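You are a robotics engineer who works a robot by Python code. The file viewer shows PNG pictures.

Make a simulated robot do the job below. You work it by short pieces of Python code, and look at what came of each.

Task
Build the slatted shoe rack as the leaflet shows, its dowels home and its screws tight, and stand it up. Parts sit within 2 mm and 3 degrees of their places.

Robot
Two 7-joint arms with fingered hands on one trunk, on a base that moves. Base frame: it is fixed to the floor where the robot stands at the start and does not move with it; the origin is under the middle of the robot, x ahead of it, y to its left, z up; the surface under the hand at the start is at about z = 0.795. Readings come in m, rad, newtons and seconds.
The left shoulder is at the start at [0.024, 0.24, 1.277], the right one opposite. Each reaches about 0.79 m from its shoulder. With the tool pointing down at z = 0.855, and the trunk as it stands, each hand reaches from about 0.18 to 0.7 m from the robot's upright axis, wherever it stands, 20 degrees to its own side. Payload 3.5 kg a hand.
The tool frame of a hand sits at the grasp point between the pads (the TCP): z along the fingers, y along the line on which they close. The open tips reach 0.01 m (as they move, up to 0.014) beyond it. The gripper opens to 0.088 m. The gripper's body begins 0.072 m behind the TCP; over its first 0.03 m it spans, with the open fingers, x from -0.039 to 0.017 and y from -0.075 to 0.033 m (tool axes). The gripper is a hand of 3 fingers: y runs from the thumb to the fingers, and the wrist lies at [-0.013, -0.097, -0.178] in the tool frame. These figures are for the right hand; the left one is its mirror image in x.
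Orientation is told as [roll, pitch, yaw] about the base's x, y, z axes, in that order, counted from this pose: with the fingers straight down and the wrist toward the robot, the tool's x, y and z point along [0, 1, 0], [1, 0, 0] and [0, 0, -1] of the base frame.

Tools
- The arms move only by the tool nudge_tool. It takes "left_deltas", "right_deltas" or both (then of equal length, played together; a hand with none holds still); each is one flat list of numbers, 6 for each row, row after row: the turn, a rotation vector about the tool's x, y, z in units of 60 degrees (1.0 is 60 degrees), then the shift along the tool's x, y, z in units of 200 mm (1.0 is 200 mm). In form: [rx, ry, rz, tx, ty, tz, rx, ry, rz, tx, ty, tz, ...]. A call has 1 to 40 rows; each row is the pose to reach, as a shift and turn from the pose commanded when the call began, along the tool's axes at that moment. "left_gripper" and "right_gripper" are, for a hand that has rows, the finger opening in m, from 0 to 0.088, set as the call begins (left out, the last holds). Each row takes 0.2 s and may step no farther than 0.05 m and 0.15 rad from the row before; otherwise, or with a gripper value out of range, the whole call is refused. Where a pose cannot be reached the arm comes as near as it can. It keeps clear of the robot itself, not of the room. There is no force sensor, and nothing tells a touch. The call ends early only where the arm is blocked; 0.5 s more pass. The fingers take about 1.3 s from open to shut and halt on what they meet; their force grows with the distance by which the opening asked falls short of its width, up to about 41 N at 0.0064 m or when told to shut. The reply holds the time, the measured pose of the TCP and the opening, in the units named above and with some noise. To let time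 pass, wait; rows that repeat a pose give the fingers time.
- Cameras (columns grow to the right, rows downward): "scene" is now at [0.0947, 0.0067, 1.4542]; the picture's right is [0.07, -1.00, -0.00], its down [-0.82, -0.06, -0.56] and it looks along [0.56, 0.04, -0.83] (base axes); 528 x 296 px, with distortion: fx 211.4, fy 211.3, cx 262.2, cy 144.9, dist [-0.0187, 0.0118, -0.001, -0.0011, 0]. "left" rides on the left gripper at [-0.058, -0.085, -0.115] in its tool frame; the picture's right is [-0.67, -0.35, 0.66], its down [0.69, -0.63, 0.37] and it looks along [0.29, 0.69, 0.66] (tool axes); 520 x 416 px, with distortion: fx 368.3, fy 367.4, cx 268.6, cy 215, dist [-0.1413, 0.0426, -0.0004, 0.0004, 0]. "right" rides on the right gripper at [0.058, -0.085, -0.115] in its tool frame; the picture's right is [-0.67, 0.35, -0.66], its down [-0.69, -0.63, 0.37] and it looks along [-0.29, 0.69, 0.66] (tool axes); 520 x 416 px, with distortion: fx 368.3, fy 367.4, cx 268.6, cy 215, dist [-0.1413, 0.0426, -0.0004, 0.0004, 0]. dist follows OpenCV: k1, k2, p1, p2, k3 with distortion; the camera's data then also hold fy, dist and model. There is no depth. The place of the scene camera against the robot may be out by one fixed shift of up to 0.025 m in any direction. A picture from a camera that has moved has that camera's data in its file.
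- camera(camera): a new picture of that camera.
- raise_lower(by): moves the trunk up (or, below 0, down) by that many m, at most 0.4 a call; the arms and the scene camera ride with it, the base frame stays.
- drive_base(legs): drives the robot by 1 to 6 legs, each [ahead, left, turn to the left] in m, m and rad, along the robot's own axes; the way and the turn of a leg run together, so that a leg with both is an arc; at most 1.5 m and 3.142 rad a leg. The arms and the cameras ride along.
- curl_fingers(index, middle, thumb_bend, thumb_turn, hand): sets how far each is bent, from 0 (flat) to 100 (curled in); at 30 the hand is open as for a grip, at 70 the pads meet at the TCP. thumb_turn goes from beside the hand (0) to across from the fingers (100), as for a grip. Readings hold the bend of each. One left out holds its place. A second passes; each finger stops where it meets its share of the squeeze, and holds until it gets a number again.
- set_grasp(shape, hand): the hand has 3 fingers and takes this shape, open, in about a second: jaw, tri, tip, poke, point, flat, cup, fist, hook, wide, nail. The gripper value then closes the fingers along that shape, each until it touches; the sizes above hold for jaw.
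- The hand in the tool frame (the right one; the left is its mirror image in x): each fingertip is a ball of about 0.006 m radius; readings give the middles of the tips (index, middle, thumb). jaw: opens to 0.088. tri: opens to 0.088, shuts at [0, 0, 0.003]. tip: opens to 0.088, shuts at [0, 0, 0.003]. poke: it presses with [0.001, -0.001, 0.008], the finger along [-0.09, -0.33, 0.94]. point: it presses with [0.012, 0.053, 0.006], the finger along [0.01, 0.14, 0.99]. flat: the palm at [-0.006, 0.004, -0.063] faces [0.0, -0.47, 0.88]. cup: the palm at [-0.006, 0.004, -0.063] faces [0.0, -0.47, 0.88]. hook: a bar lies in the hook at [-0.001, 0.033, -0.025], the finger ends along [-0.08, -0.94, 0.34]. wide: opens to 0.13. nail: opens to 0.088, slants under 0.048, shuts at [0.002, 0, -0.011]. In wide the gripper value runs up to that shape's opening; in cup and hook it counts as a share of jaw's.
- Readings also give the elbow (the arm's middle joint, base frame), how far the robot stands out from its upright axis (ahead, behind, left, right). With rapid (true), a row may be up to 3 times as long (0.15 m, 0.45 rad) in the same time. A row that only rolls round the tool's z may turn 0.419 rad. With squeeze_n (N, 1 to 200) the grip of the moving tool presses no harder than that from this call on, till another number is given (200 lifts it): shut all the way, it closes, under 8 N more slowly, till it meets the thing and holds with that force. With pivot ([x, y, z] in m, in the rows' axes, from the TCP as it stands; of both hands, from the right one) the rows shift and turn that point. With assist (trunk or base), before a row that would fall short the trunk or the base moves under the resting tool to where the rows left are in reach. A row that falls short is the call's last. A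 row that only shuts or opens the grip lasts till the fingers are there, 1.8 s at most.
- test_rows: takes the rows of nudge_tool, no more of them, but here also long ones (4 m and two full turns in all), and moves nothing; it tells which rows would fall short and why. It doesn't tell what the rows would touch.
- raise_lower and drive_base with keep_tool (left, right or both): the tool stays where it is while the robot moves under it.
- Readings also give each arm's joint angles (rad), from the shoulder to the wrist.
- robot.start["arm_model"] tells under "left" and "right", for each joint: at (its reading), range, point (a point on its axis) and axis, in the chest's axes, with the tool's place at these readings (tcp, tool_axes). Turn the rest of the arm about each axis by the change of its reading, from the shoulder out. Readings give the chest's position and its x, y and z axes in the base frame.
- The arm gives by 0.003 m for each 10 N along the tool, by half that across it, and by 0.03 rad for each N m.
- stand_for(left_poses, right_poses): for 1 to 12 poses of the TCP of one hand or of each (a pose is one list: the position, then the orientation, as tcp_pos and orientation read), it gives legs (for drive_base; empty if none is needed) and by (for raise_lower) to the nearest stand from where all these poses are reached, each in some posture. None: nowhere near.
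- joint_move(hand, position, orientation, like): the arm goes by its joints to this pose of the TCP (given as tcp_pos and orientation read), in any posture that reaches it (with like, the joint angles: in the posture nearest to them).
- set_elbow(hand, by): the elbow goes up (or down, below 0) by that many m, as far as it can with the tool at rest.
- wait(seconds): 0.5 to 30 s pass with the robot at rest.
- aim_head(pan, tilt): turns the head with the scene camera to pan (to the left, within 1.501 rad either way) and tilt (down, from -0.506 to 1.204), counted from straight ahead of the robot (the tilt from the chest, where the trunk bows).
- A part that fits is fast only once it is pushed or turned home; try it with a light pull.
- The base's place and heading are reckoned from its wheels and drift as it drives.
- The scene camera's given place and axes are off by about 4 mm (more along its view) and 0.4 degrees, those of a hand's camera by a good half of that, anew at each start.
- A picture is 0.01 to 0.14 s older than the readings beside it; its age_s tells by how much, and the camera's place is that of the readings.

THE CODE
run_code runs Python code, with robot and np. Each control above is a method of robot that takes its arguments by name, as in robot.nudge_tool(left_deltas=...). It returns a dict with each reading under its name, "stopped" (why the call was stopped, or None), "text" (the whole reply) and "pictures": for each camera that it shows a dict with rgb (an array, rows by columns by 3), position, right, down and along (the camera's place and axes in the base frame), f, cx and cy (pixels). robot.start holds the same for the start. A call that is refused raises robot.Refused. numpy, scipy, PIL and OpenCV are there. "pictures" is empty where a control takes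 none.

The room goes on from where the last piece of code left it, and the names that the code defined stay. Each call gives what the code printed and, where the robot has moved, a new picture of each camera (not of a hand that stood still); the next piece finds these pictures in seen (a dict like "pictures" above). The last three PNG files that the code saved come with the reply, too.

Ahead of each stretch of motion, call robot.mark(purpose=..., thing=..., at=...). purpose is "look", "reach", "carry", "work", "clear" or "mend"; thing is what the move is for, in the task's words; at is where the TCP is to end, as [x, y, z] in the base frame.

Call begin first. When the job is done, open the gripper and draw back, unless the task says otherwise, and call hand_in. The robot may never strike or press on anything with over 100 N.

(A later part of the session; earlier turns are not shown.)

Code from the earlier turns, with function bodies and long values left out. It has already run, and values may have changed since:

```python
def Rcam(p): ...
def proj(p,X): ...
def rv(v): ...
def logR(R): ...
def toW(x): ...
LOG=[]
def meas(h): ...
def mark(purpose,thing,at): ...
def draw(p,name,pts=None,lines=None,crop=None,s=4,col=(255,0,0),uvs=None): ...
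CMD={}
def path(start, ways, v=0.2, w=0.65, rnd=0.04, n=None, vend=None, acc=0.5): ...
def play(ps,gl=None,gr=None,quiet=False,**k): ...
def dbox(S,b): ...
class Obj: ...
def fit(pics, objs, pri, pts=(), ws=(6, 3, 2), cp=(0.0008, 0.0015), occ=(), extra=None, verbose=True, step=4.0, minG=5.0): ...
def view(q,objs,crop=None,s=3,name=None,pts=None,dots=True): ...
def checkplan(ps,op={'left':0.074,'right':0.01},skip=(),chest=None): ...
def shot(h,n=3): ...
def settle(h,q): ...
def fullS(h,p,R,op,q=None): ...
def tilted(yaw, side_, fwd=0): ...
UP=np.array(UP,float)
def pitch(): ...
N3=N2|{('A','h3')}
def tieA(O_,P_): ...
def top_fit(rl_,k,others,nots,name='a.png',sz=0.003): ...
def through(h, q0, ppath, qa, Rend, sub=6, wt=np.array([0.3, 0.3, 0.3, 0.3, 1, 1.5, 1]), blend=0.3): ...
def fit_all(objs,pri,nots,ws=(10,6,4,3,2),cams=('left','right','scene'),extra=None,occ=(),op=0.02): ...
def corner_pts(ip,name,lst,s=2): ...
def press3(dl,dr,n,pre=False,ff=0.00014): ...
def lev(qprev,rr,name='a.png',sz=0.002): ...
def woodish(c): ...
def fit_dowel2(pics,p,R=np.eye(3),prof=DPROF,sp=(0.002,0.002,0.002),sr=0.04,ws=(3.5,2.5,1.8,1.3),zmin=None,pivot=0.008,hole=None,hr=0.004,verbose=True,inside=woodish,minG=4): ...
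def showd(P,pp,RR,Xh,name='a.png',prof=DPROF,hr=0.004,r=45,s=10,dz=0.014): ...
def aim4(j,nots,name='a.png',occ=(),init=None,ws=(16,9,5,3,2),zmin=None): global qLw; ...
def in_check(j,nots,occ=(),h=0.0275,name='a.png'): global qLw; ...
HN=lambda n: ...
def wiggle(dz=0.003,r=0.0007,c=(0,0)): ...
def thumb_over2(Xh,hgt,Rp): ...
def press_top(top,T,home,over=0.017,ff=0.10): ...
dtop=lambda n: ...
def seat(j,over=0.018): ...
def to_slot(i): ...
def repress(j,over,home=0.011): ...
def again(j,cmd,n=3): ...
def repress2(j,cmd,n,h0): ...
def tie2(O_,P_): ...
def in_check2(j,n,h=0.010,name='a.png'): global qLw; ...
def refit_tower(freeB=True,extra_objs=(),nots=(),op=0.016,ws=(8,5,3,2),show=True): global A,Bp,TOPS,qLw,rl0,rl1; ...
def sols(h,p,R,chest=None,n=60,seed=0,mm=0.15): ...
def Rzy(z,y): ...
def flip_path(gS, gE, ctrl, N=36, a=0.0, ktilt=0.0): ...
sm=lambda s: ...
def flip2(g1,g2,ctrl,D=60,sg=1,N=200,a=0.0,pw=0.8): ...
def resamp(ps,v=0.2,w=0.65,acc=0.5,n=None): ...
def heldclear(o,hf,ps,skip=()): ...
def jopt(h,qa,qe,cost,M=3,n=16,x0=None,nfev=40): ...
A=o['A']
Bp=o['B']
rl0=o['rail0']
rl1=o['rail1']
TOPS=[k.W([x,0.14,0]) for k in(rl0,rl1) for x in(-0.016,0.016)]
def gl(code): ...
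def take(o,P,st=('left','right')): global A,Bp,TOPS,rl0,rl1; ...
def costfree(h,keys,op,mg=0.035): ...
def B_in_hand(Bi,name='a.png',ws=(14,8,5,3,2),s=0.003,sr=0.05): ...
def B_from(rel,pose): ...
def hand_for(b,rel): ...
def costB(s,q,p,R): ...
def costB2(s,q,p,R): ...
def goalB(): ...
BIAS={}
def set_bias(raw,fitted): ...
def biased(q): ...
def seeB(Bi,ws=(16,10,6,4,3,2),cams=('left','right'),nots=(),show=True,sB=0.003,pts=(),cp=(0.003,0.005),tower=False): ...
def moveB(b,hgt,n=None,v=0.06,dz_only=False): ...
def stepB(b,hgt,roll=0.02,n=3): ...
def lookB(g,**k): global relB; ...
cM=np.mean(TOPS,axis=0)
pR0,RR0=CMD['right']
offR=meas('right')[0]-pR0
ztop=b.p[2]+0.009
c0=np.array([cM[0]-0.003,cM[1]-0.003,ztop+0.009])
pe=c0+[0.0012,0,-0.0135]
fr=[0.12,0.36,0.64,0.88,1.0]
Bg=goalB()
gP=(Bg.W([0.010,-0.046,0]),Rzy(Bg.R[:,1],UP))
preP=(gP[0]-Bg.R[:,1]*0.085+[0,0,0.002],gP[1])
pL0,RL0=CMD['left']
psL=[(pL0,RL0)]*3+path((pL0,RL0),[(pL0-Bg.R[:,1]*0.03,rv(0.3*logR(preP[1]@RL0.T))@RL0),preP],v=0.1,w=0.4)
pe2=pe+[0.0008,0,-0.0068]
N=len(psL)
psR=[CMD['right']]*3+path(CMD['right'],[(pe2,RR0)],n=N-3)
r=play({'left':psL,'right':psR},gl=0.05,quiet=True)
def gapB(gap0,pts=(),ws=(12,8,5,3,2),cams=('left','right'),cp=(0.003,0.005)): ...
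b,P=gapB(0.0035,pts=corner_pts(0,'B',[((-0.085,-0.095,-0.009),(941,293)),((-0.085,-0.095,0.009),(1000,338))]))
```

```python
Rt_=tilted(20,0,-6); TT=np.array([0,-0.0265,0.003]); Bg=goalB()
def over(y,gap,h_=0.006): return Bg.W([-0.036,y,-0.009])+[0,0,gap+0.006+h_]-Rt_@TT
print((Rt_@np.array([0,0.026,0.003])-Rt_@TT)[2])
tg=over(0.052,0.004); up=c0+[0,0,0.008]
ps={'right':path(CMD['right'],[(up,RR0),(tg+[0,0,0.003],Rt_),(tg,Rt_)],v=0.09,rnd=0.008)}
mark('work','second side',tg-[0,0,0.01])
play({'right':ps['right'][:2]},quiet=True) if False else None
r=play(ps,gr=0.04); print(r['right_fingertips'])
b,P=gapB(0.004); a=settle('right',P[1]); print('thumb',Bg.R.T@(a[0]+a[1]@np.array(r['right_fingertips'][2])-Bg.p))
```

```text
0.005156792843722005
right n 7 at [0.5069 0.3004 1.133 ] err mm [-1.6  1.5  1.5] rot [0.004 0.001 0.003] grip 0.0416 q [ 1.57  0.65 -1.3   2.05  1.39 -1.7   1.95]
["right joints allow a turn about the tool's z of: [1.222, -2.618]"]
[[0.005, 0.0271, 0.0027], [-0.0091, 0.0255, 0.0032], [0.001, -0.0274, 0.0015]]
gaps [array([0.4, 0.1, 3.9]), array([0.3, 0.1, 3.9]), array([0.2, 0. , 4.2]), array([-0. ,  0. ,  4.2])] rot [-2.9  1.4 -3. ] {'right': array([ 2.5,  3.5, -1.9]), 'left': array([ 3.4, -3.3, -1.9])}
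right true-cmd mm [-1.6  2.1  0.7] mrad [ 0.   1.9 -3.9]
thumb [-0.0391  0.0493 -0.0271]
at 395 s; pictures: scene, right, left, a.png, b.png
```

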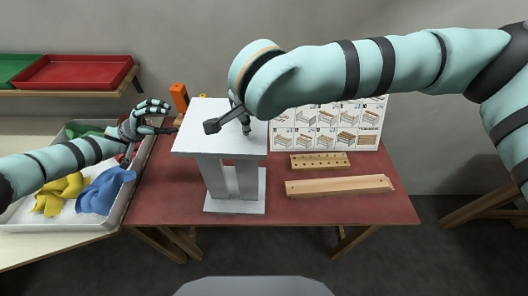

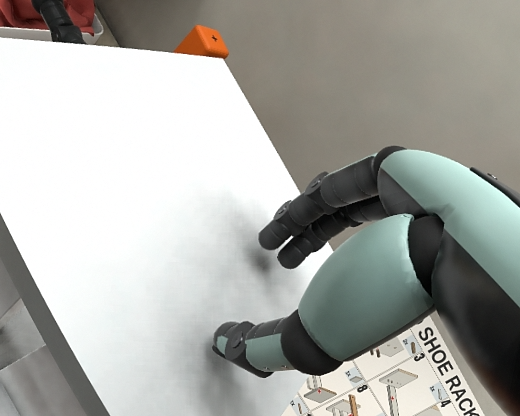

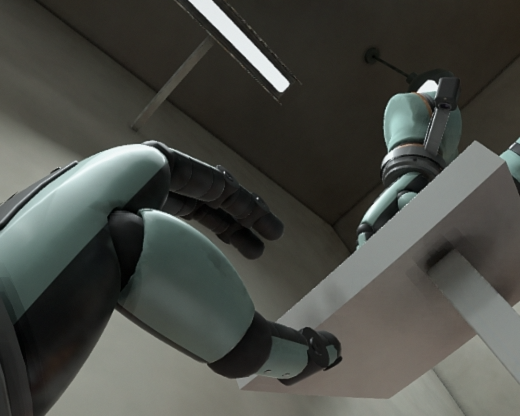

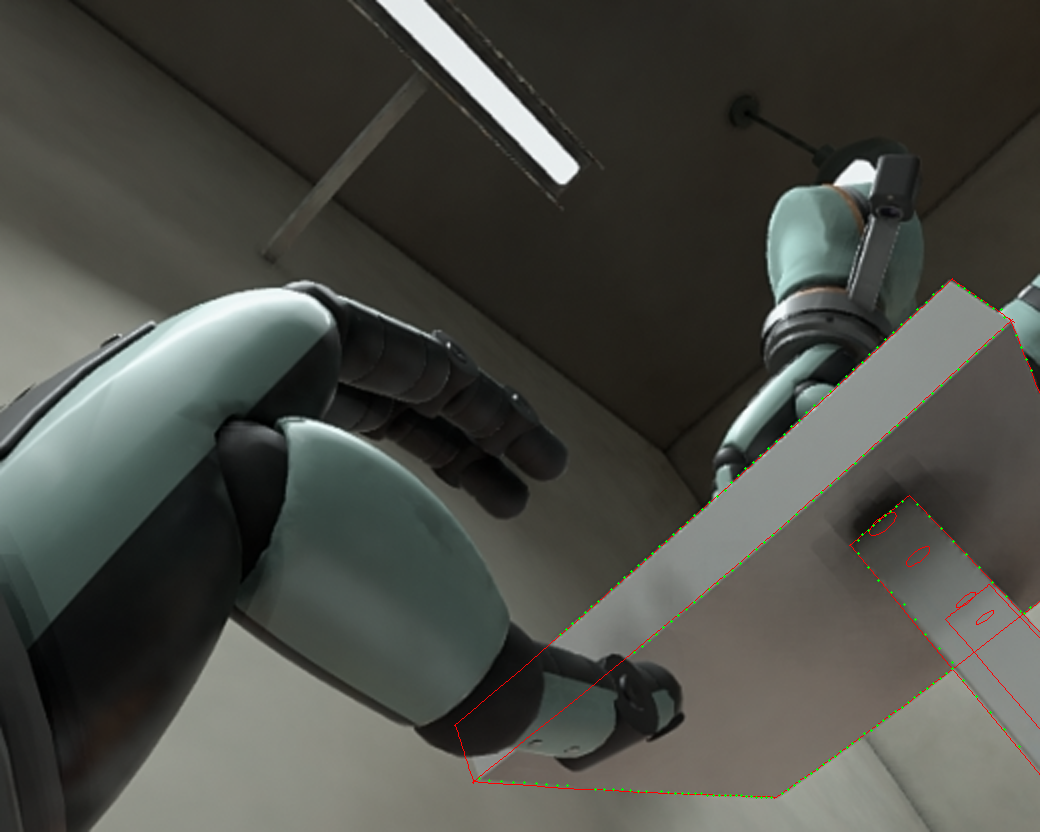

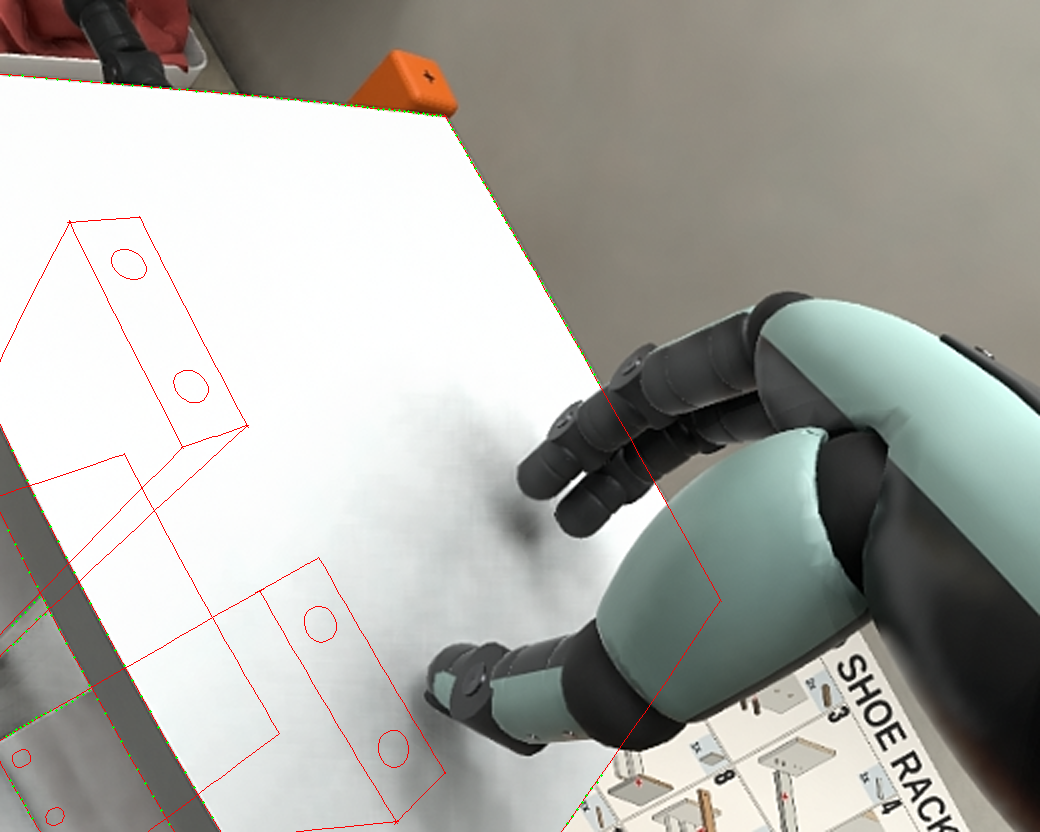

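```python
def thumb_goal(a,y,x=-0.036):
    T=a[0]+a[1]@np.array([0,-0.027,0.0022]); return CMD['right'][0]+(Bg.W([x,y,-0.009])+[0,0,0.006]-T)
def pushto(seat_,over,first=None):
    R0=CMD['right'][1]; pe=seat_+[0.11*over,0,-over]; s=CMD['right']; pre=[]
    if first is not None: s=(seat_+[0,0,first],R0); pre=[s]
    r=play({'right':pre+path(s,[(pe,R0)],v=0.035,acc=0.25)+[(pe,R0)]},quiet=True); print('give',((meas('right')[0]-offR-pe)*1e3).round(1),r['right_fingertips']); return r
offR=meas('right')[0]-CMD['right'][0]; seatR=thumb_goal(a,0.055); mark('work','second side',seatR)
r=pushto(seatR,0.0145,first=0.007)
b,P=gapB(0.003)
```

```text
["right joints allow a turn about the tool's z of: [1.222, -2.793]"]
give [-3.6  0.8 18.7] [[0.005, 0.0271, 0.0027], [-0.0091, 0.0255, 0.0032], [-0.0006, -0.0245, 0.0023]]
gaps [array([0.4, 0.1, 3.8]), array([0.3, 0.1, 3.5]), array([0.1, 0. , 3.1]), array([-0.1,  0. ,  2.7])] rot [ 8.6  0.5 -3. ] {'right': array([ 0.4,  5.3, -2.2]), 'left': array([ 3. , -4.2, -2.8])}
at 397 s; pictures: scene, right, left, a.png, b.png
```

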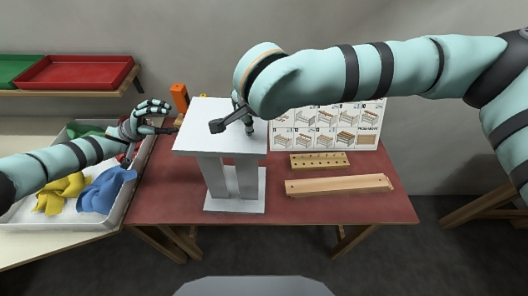

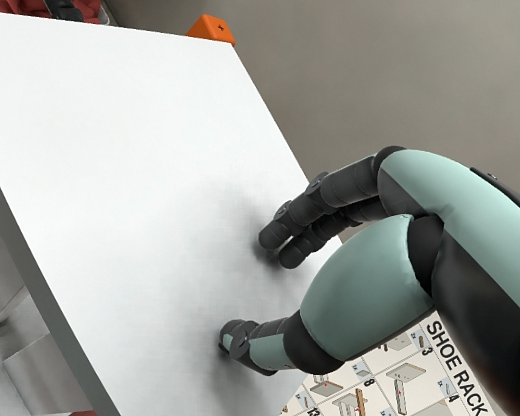

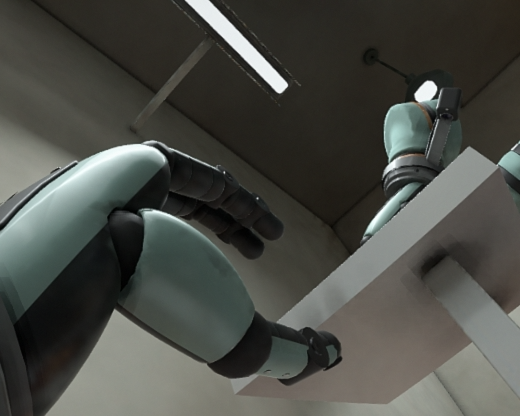

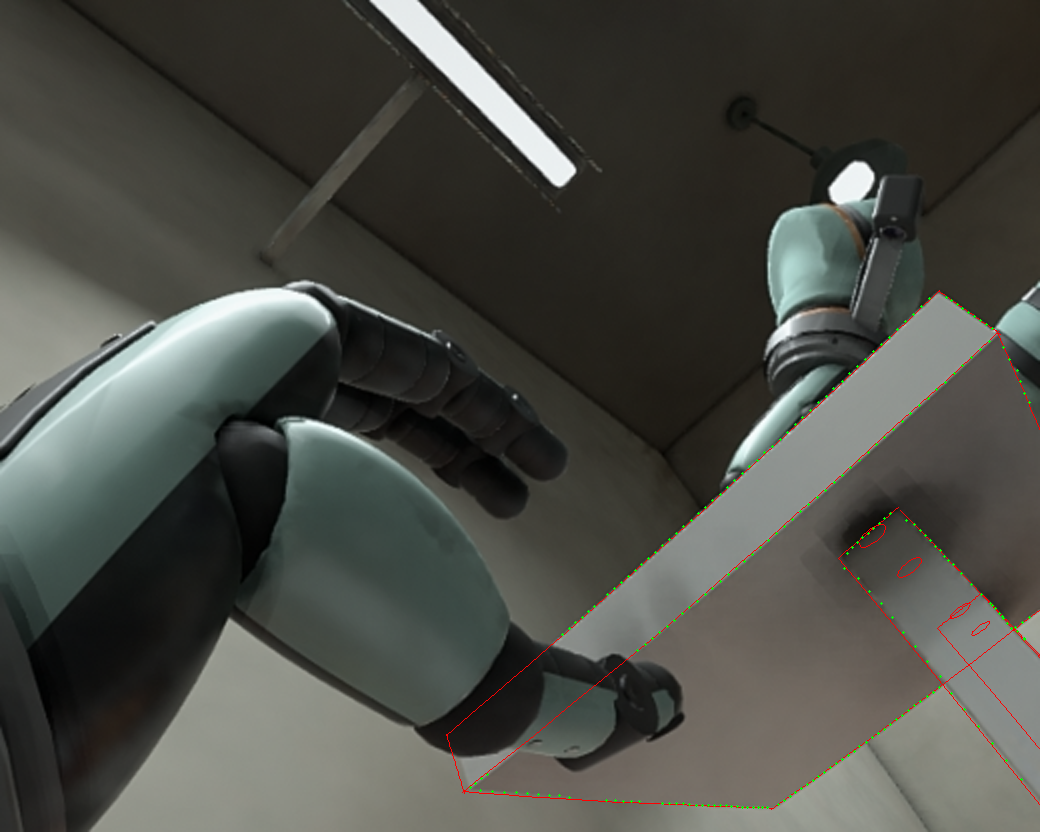

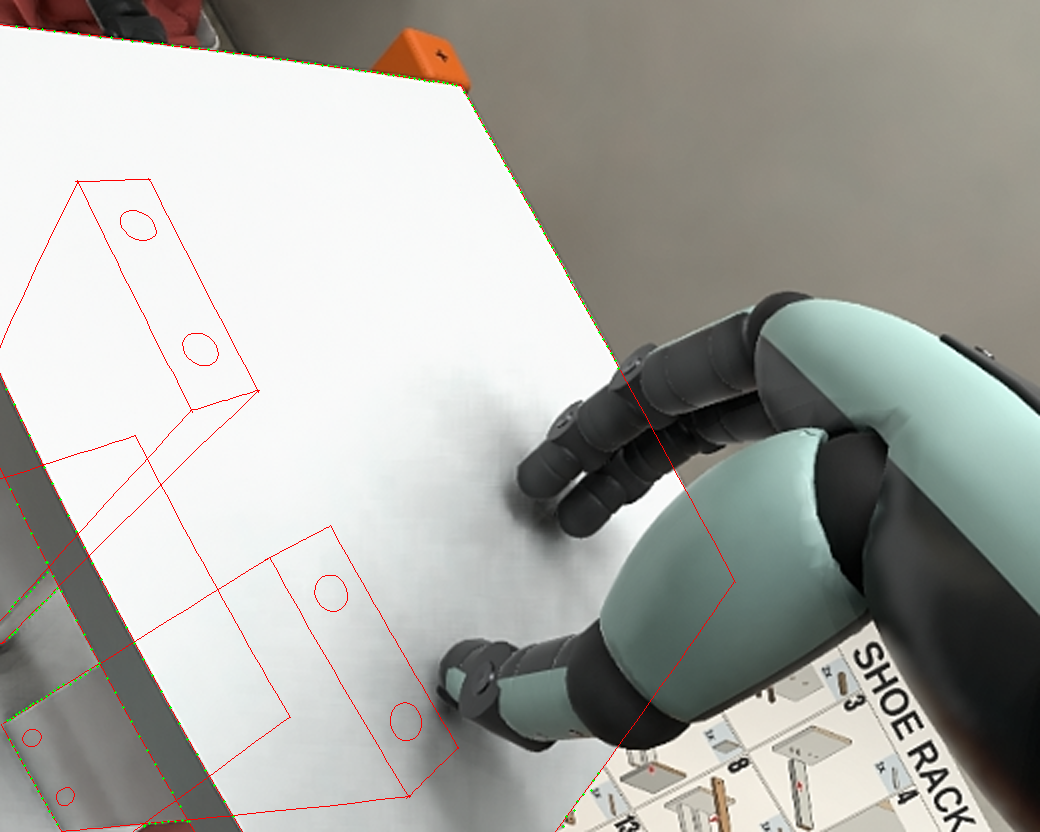

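```python
def hop(seat_from,seat_to,gap):
    R0=CMD['right'][1]; h_=np.array([0,0,gap+0.008]); mark('work','second side',seat_to)
    return path(CMD['right'],[(seat_from+h_,R0),(seat_to+h_,R0),(seat_to+[0,0,gap+0.003],R0)],v=0.11,rnd=0.006,acc=0.3)
seatL=seatR+Bg.R[:,1]*(-0.110)
ps={'right':hop(seatR,seatL,0.004)}; checkplan(ps,op={'left':0.05,'right':0.04},skip=('B',))
play(ps,quiet=True)
b,P=gapB(0.003); a=settle('right',P[1]); print('thumb',Bg.R.T@(a[0]+a[1]@np.array([0,-0.027,0.0022])-Bg.p))
```

```text
right ik err 0.0 max dq [0.04 0.07 0.02 0.08 0.06 0.02 0.01] end [ 1.64  0.3  -1.32  1.67  1.37 -1.68  1.92] [(10, 'ra'), (28, 'ra'), (29, 'ra'), (30, 'ra'), (30, 'ra'), (29, 'ra'), (29, 'ra'), (24, 'ra')]
every row is in reach
["right joints allow a turn about the tool's z of: [1.047, -2.443]"]
gaps [array([0.1, 0.2, 3.5]), array([0.1, 0.2, 3. ]), array([0.1, 0.1, 2.3]), array([-0.1,  0.1,  1.7])] rot [13.6 -1.9 -0.9] {'right': array([ 1. ,  2.7, -1.3]), 'left': array([ 3.5, -4.1,  0.1])}
right true-cmd mm [0.2 0.3 1.5] mrad [10.   1.7 -2.7]
thumb [-0.0358 -0.0553 -0.0234]
at 399 s; pictures: scene, right, left, a.png, b.png
```

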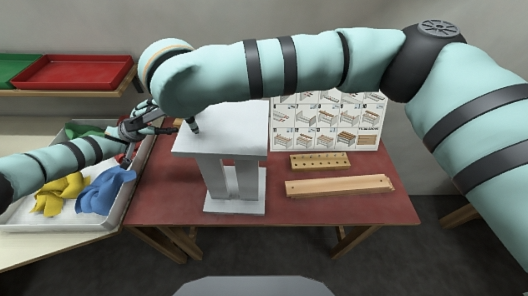

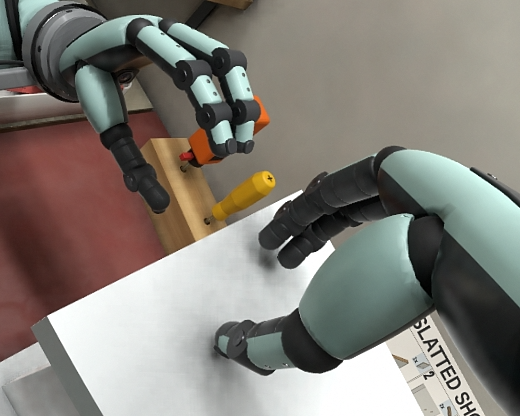

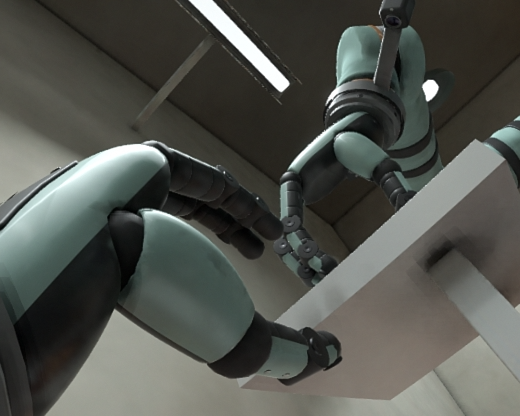

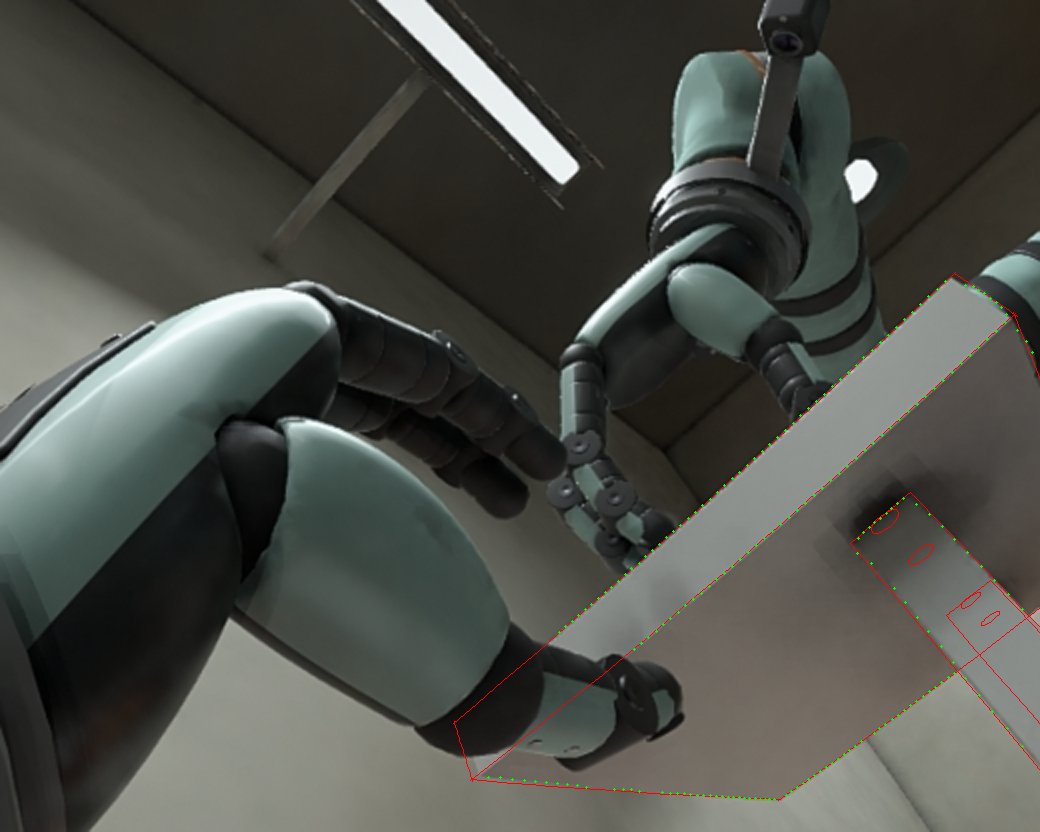

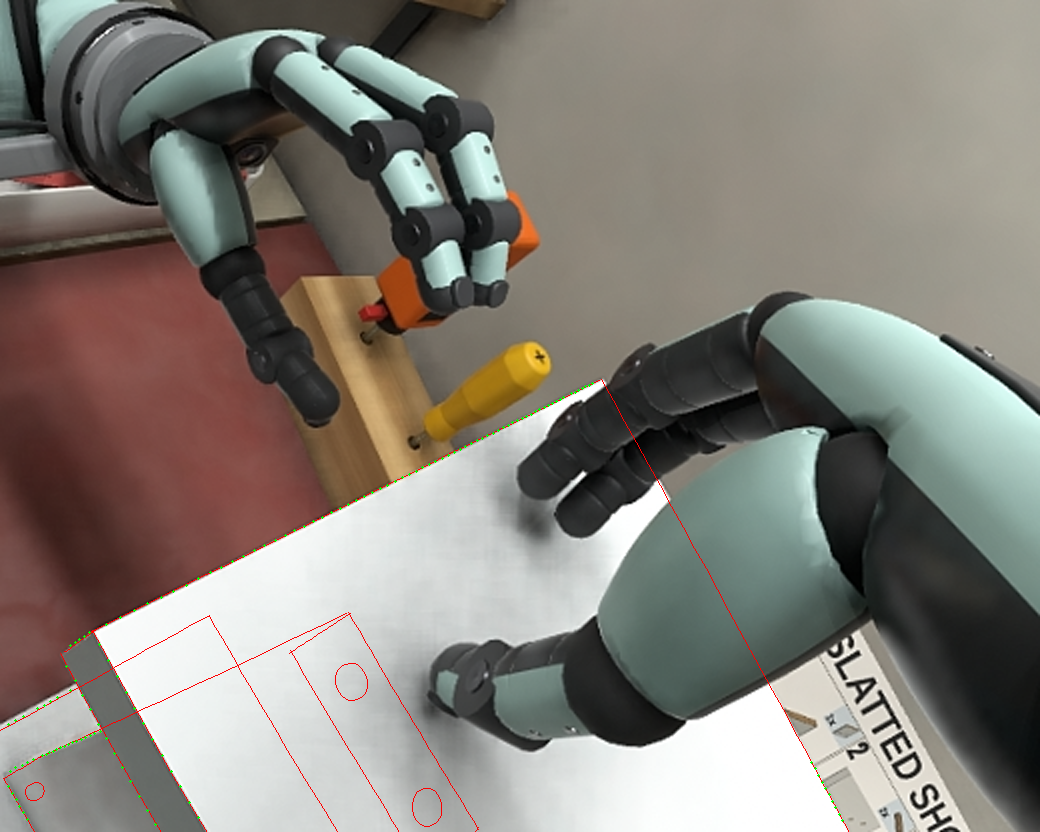

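```python
offR=meas('right')[0]-CMD['right'][0]; seatL=thumb_goal(a,-0.055)
r=pushto(seatL,0.015,first=0.005)
b,P=gapB(0.002)
```

```text
["right joints allow a turn about the tool's z of: [1.047, -2.443]"]
give [-3.2  1.  18.8] [[0.005, 0.0271, 0.0027], [-0.0091, 0.0255, 0.0032], [0.0005, -0.0243, 0.002]]
gaps [array([-0.1,  0.2,  0.6]), array([-0.2,  0.2,  0.6]), array([-0.2,  0.1,  0.9]), array([-0.3,  0.1,  1. ])] rot [-3.9 -0.3 -1. ] {'right': array([ 1.4,  1.8, -2.7]), 'left': array([ 3.4, -5.2,  2.2])}
at 401 s; pictures: scene, right, left, a.png, b.png
```

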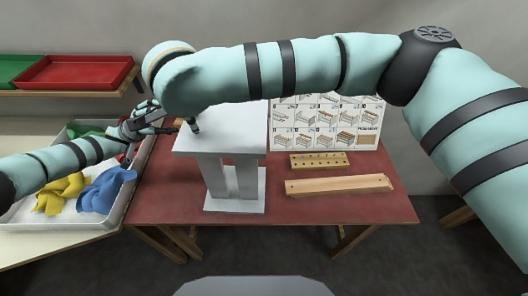

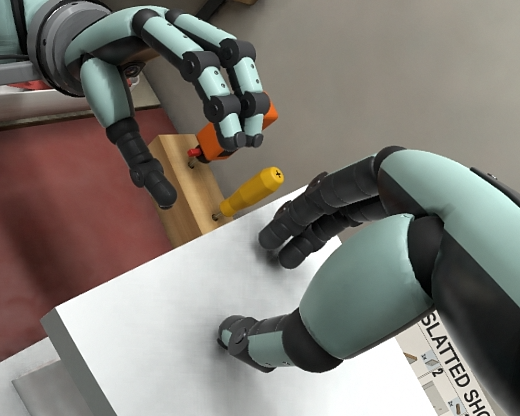

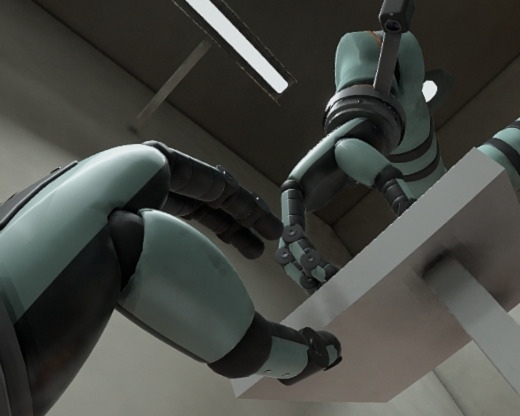

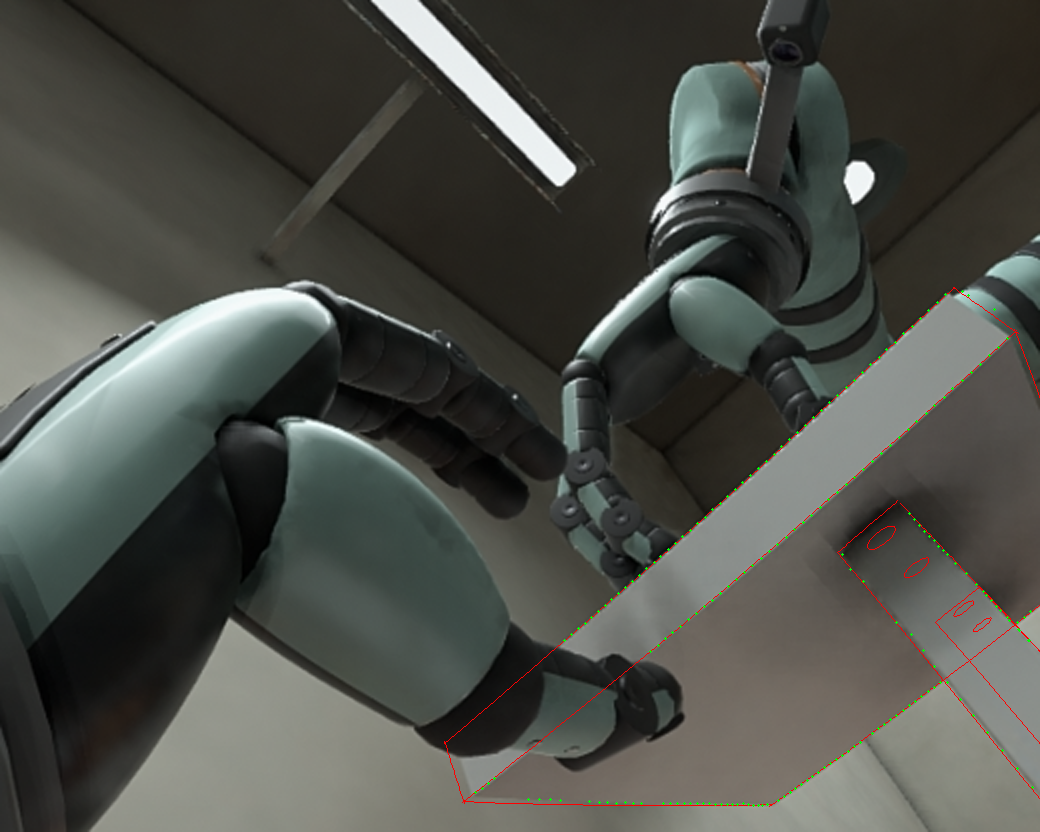

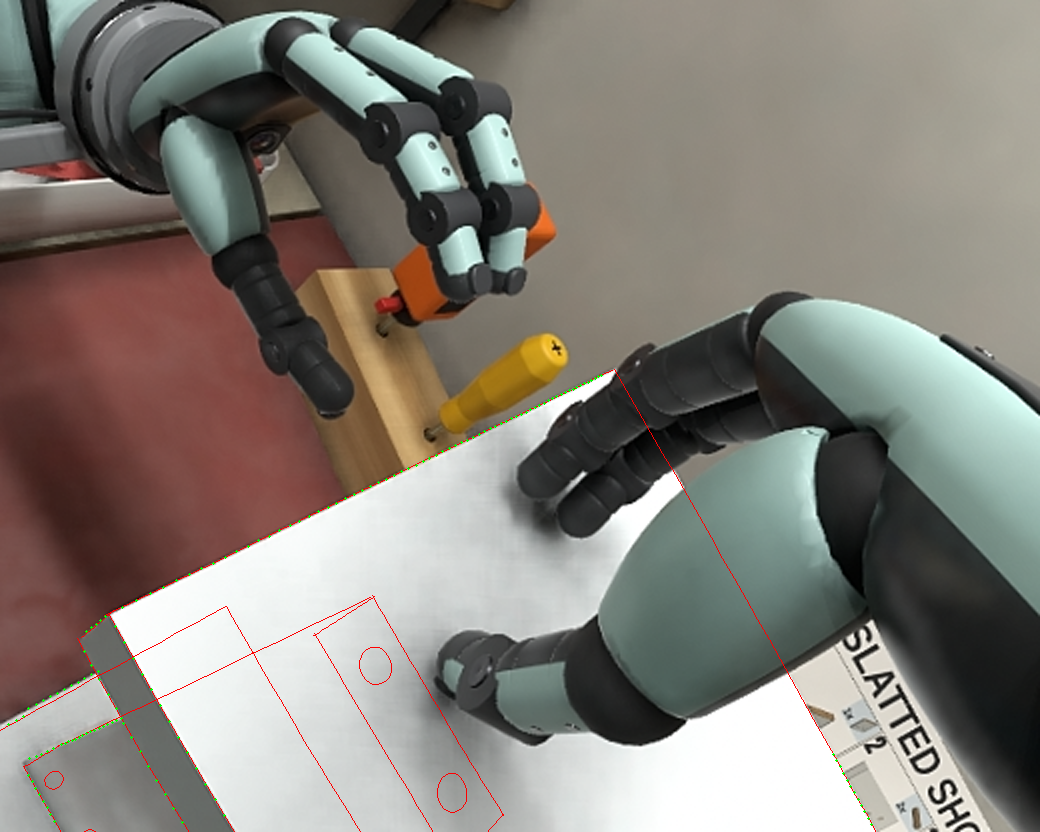

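```python
BIAS.clear()
b,P=gapB(0.002,pts=corner_pts(0,'B',[((-0.085,-0.095,-0.009),(947,294)),((-0.085,-0.095,0.009),(1008,337))]),ws=(8,5,3,2))
view(P[0],[rl0,b],crop=(380,130,520,330),s=7,name='a.png'); draw(P[0],'c.png',crop=(380,130,520,330),s=7)
```

```text
gaps [array([ 0.4,  0.1, -0.9]), array([ 0.3,  0.1, -0.8]), array([ 0.2, -0. , -0.6]), array([ 0. , -0. , -0.6])] rot [-2.9 -5.8 -2.2] {'left': array([ 2.9, -3.9, -0.4]), 'right': array([ 2.1,  2.7, -4.7])}
at 401 s; pictures: b.png, a.png, c.png
```

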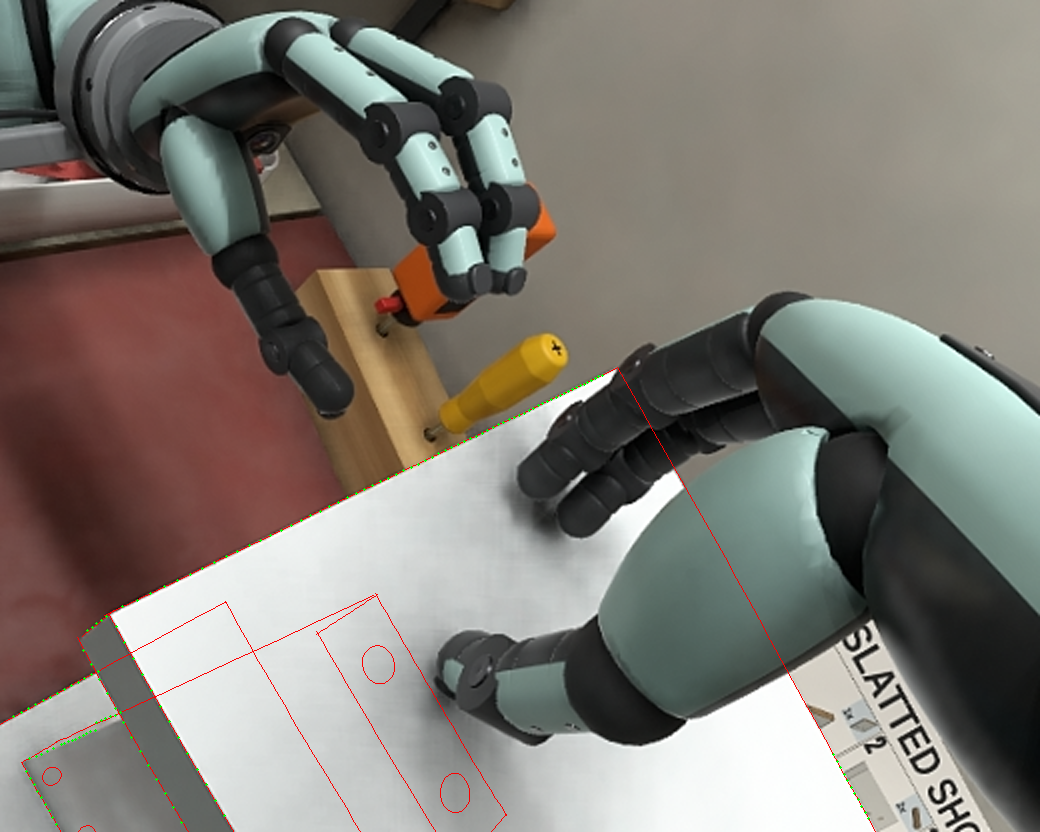

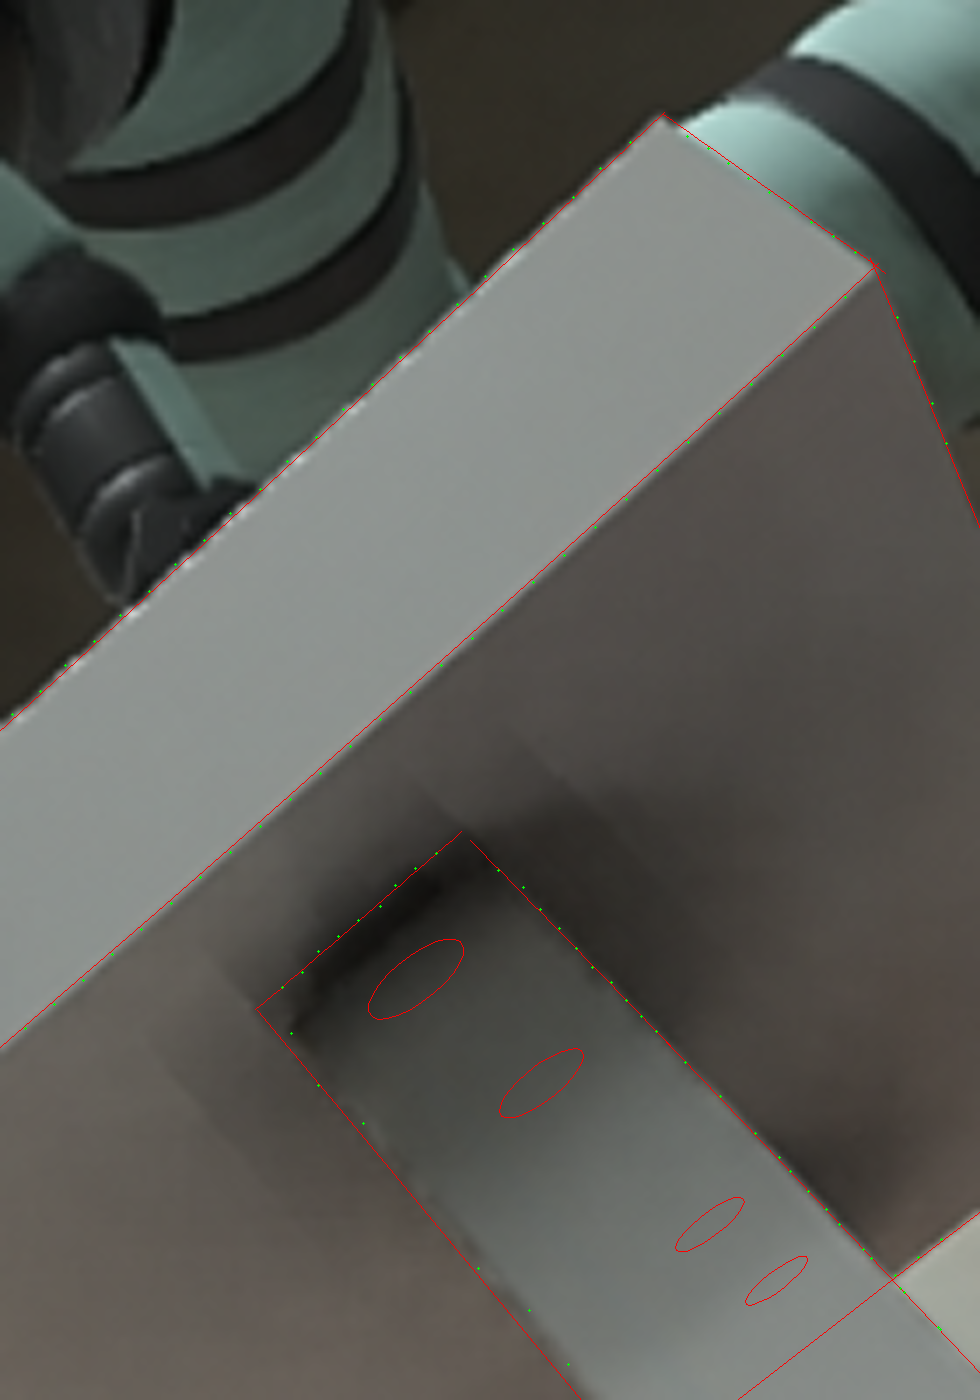

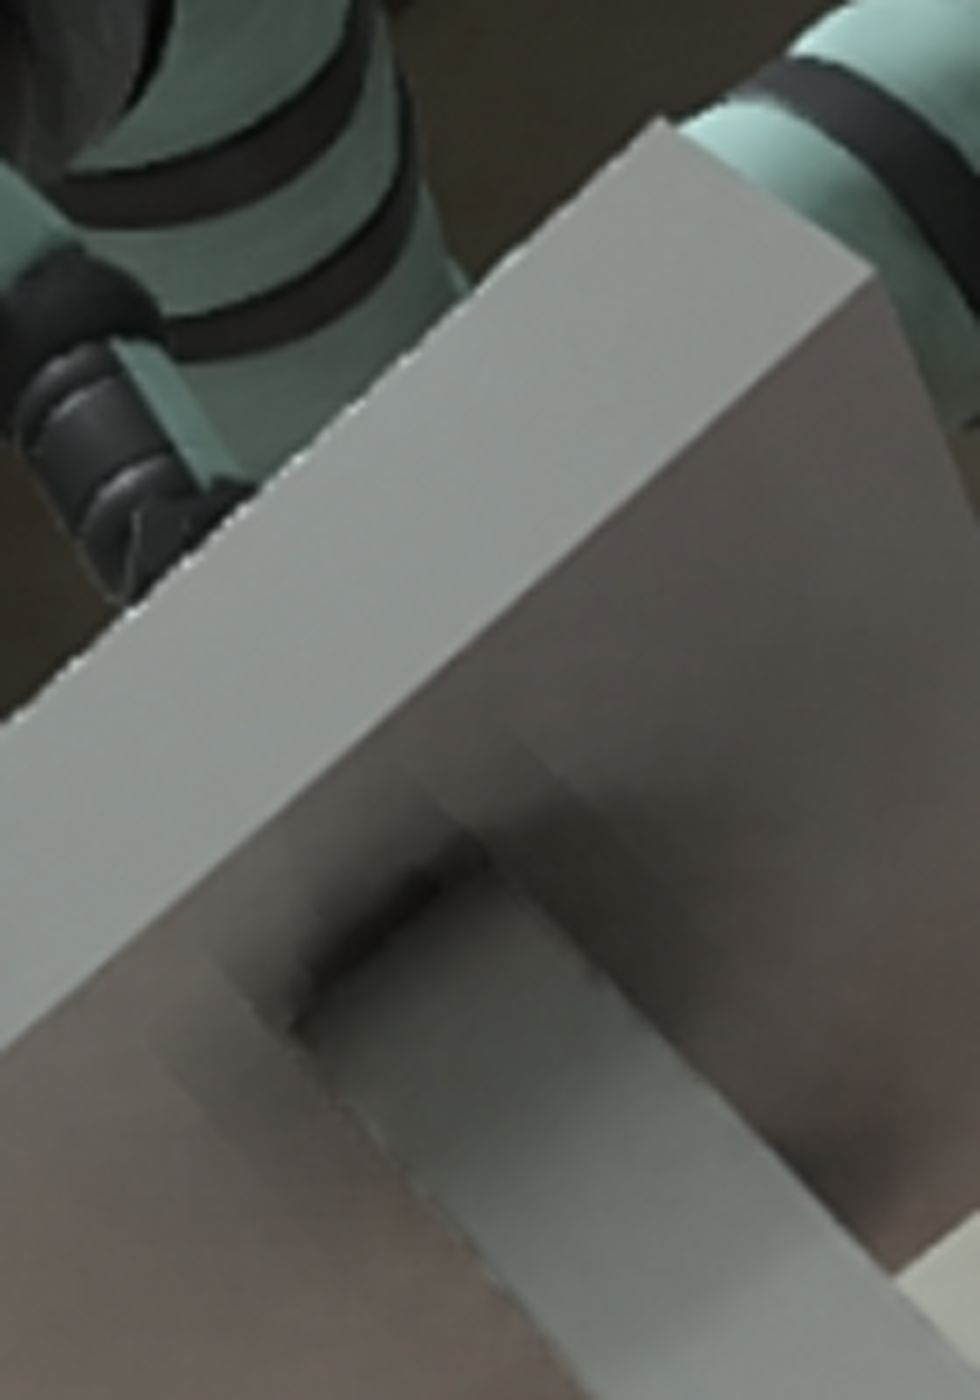

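```python
for r in LOG:
    if 'left_tcp_pos' in r and (r['clock']>386 or 215<r['clock']<243):
        print(r['clock'],'L',toW(r['left_tcp_pos']).round(4),'R',toW(r['right_tcp_pos']).round(4),r['chest axes'][0][2])
cp_=lambda u,v:np.array([380+u/7-0.5,130+v/7-0.5])
pts=[(0,(lambda o,c=c,n_=n_:o[n_].W(c)),cp_(*uv)) for n_,c,uv in(('rail0',(-0.029,.14,.009),(497,862)),('rail0',(-.029,.14,-.009),(289,1035)),('B',(-0.085,-0.095,-0.009),(662,115)),('B',(-0.085,-0.095,0.009),(876,268)))]
BIAS.clear(); b,P=gapB(0.0023,pts=pts,ws=(6,3,2,1.5)); view(P[0],[rl0,b],crop=(380,130,520,330),s=7,name='a.png')
```

```text
215.2 L [0.4785 0.2922 0.9732] R [0.4768 0.1699 0.8872] -0.0316
218.0 L [0.477  0.2938 0.971 ] R [0.4902 0.283  1.1248] -0.0316
219.2 L [0.477  0.2938 0.9706] R [0.4946 0.2832 1.1156] -0.031
220.4 L [0.4772 0.2954 0.9675] R [0.4949 0.2833 1.1157] -0.0313
221.9 L [0.4261 0.3028 0.9959] R [0.4953 0.2831 1.1156] -0.0315
225.8 L [0.4854 0.316  1.1252] R [0.4955 0.2832 1.1152] -0.0328
228.6 L [0.4871 0.3167 1.1035] R [0.4964 0.283  1.1041] -0.0267
230.2 L [0.4878 0.3168 1.1032] R [0.4964 0.282  1.1029] -0.0268
231.4 L [0.4878 0.3165 1.1027] R [0.4966 0.2821 1.1025] -0.0269
233.2 L [0.4888 0.3183 1.1149] R [0.495  0.2836 1.1139] -0.0332
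236.8 L [0.5837 0.4037 1.1803] R [0.61   0.0477 0.8556] -0.0333
238.1 L [0.5837 0.4037 1.1804] R [0.608  0.0467 0.8346] -0.0328
239.4 L [0.5837 0.4037 1.1803] R [0.6082 0.0469 0.8347] -0.0328
386.5 L [0.5242 0.39   1.1067] R [0.4881 0.3386 1.1332] -0.0309
388.4 L [0.5245 0.389  1.1049] R [0.4816 0.3402 1.1252] -0.0276
392.9 L [0.5388 0.4699 1.1034] R [0.4809 0.3408 1.1221] -0.0269
394.8 L [0.5427 0.4703 1.1023] R [0.5069 0.3004 1.133 ] -0.0313
396.7 L [0.5397 0.4696 1.103 ] R [0.5069 0.2962 1.1257] -0.0265
398.8 L [0.5436 0.4703 1.1009] R [0.5145 0.4044 1.1294] -0.0317
400.6 L [0.5395 0.47   1.1036] R [0.5128 0.405  1.1248] -0.0269
gaps [array([0.3, 0.1, 1.9]), array([0.3, 0.1, 2. ]), array([ 0.2, -0. ,  2.2]), array([ 0.1, -0. ,  2.2])] rot [-2.6 -5.2 -1.5] {'left': array([ 2.8, -3.8,  2.3]), 'right': array([ 2.3,  2.7, -1.7])}
at 401 s; pictures: b.png, a.png
```

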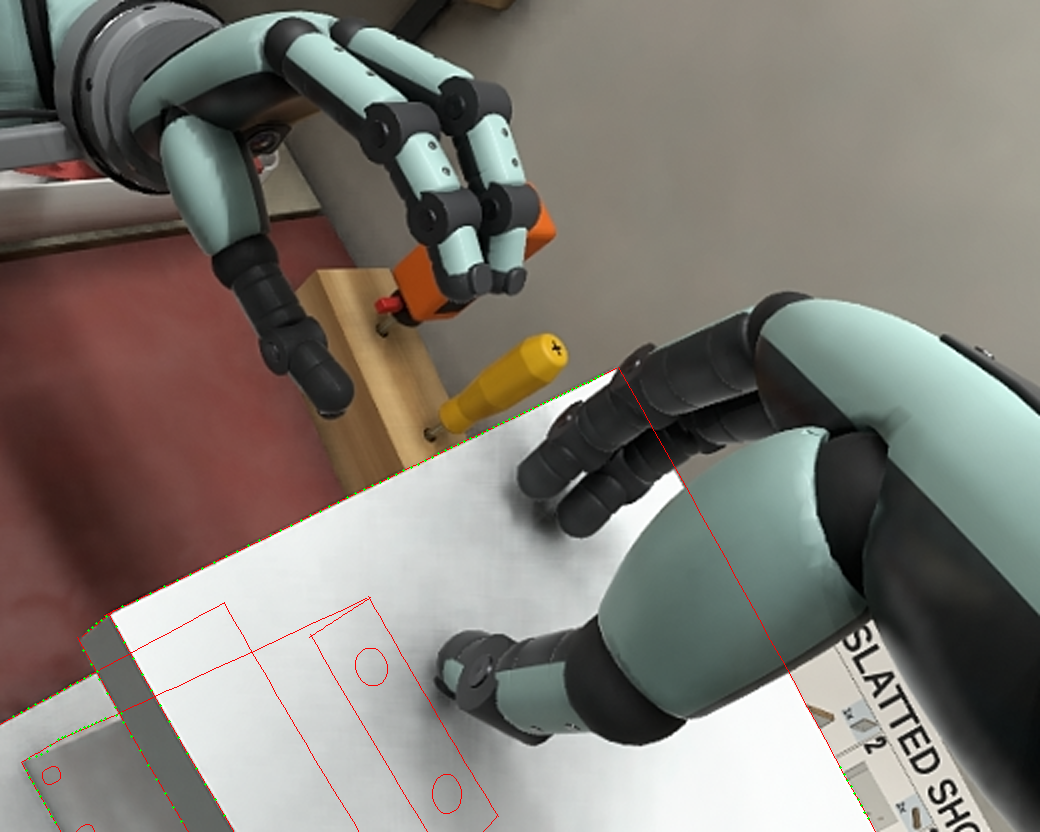

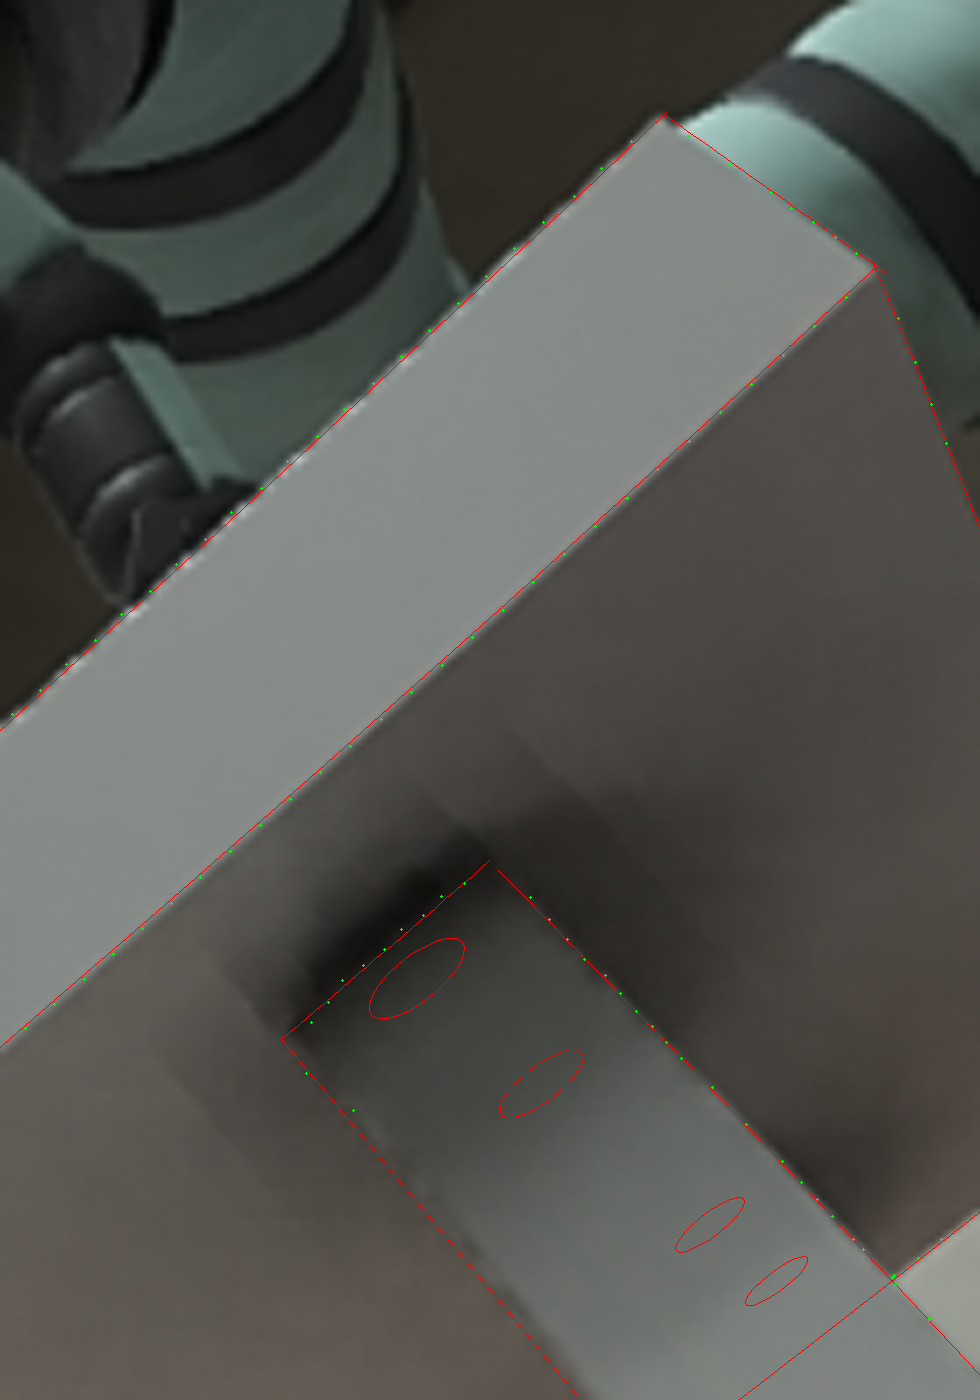

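```python
from scipy.ndimage import map_coordinates
relLB=(Rcam(P[0]).T@(b.p-P[0]['position']),Rcam(P[0]).T@b.R)
def left_gap(name='c.png',ws=(14,8,5,3,2)):
    global relLB
    q=shot('left',5); q['cp']=(1e-5,1e-5); q['not']={('B','h%d'%i) for i in range(4)}; Bi=Bp.copy(); Bi.p=q['position']+Rcam(q)@relLB[0]; Bi.R=Rcam(q)@relLB[1]
    rl_=Obj('r',Bi.W([-0.036,-0.046,0.15]),Bi.R,[0.018,0.058,0.28]); 
    o,P=fit([q],[Bi],{'B':[0.004]*3+[0.01]*3+[0]*3},ws=ws,minG=3,verbose=False,occ=[rl_]); k=o['B']; q=P[0]
    zs=np.arange(-0.004,0.008,0.0001); xs=np.linspace(-0.042,-0.030,13); g=q['rgb'].astype(float).mean(2)
    pr=np.array([map_coordinates(g,proj(q,k.W(np.c_[xs,np.full(13,-0.075),np.full(13,0.009+z)]))[:,::-1].T,order=3).mean() for z in zs])
    d=np.gradient(pr); i0=pr.argmin(); i=i0+d[i0:].argmax(); print('left gap mm %.2f'%(zs[i]*1e3),'darkest at %.2f'%(zs[i0]*1e3),pr[::10].round(0))
    view(q,[k],s=2,name=name); relLB=(Rcam(q).T@(k.p-q['position']),Rcam(q).T@k.R); return zs[i]
left_gap()
seatR2=seatL+Bg.R[:,1]*0.125
ps={'right':hop(seatL,seatR2,0.002)}; play(ps,quiet=True); offR=meas('right')[0]-CMD['right'][0]; print(offR)
left_gap()
r=pushto(seatR2,0.0162); print(pitch())
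left_gap()
```

```text
left gap mm 1.90 darkest at 1.40 [68. 61. 55. 44. 29. 22. 27. 35. 41. 48. 54. 59.]
["right joints allow a turn about the tool's z of: [1.222, -2.618]"]
[-0.0016 -0.0009 -0.0001]
left gap mm 2.30 darkest at 1.30 [70. 62. 55. 44. 29. 24. 26. 35. 41. 48. 55. 60.]
["right joints allow a turn about the tool's z of: [1.222, -2.793]"]
give [-3.   0.7 19.1] [[0.005, 0.0271, 0.0027], [-0.0091, 0.0255, 0.0032], [-0.0018, -0.0247, 0.002]]
-0.0262
left gap mm 2.20 darkest at 1.60 [70. 64. 57. 44. 29. 23. 24. 34. 40. 47. 53. 58.]
at 404 s; pictures: scene, right, c.png
```

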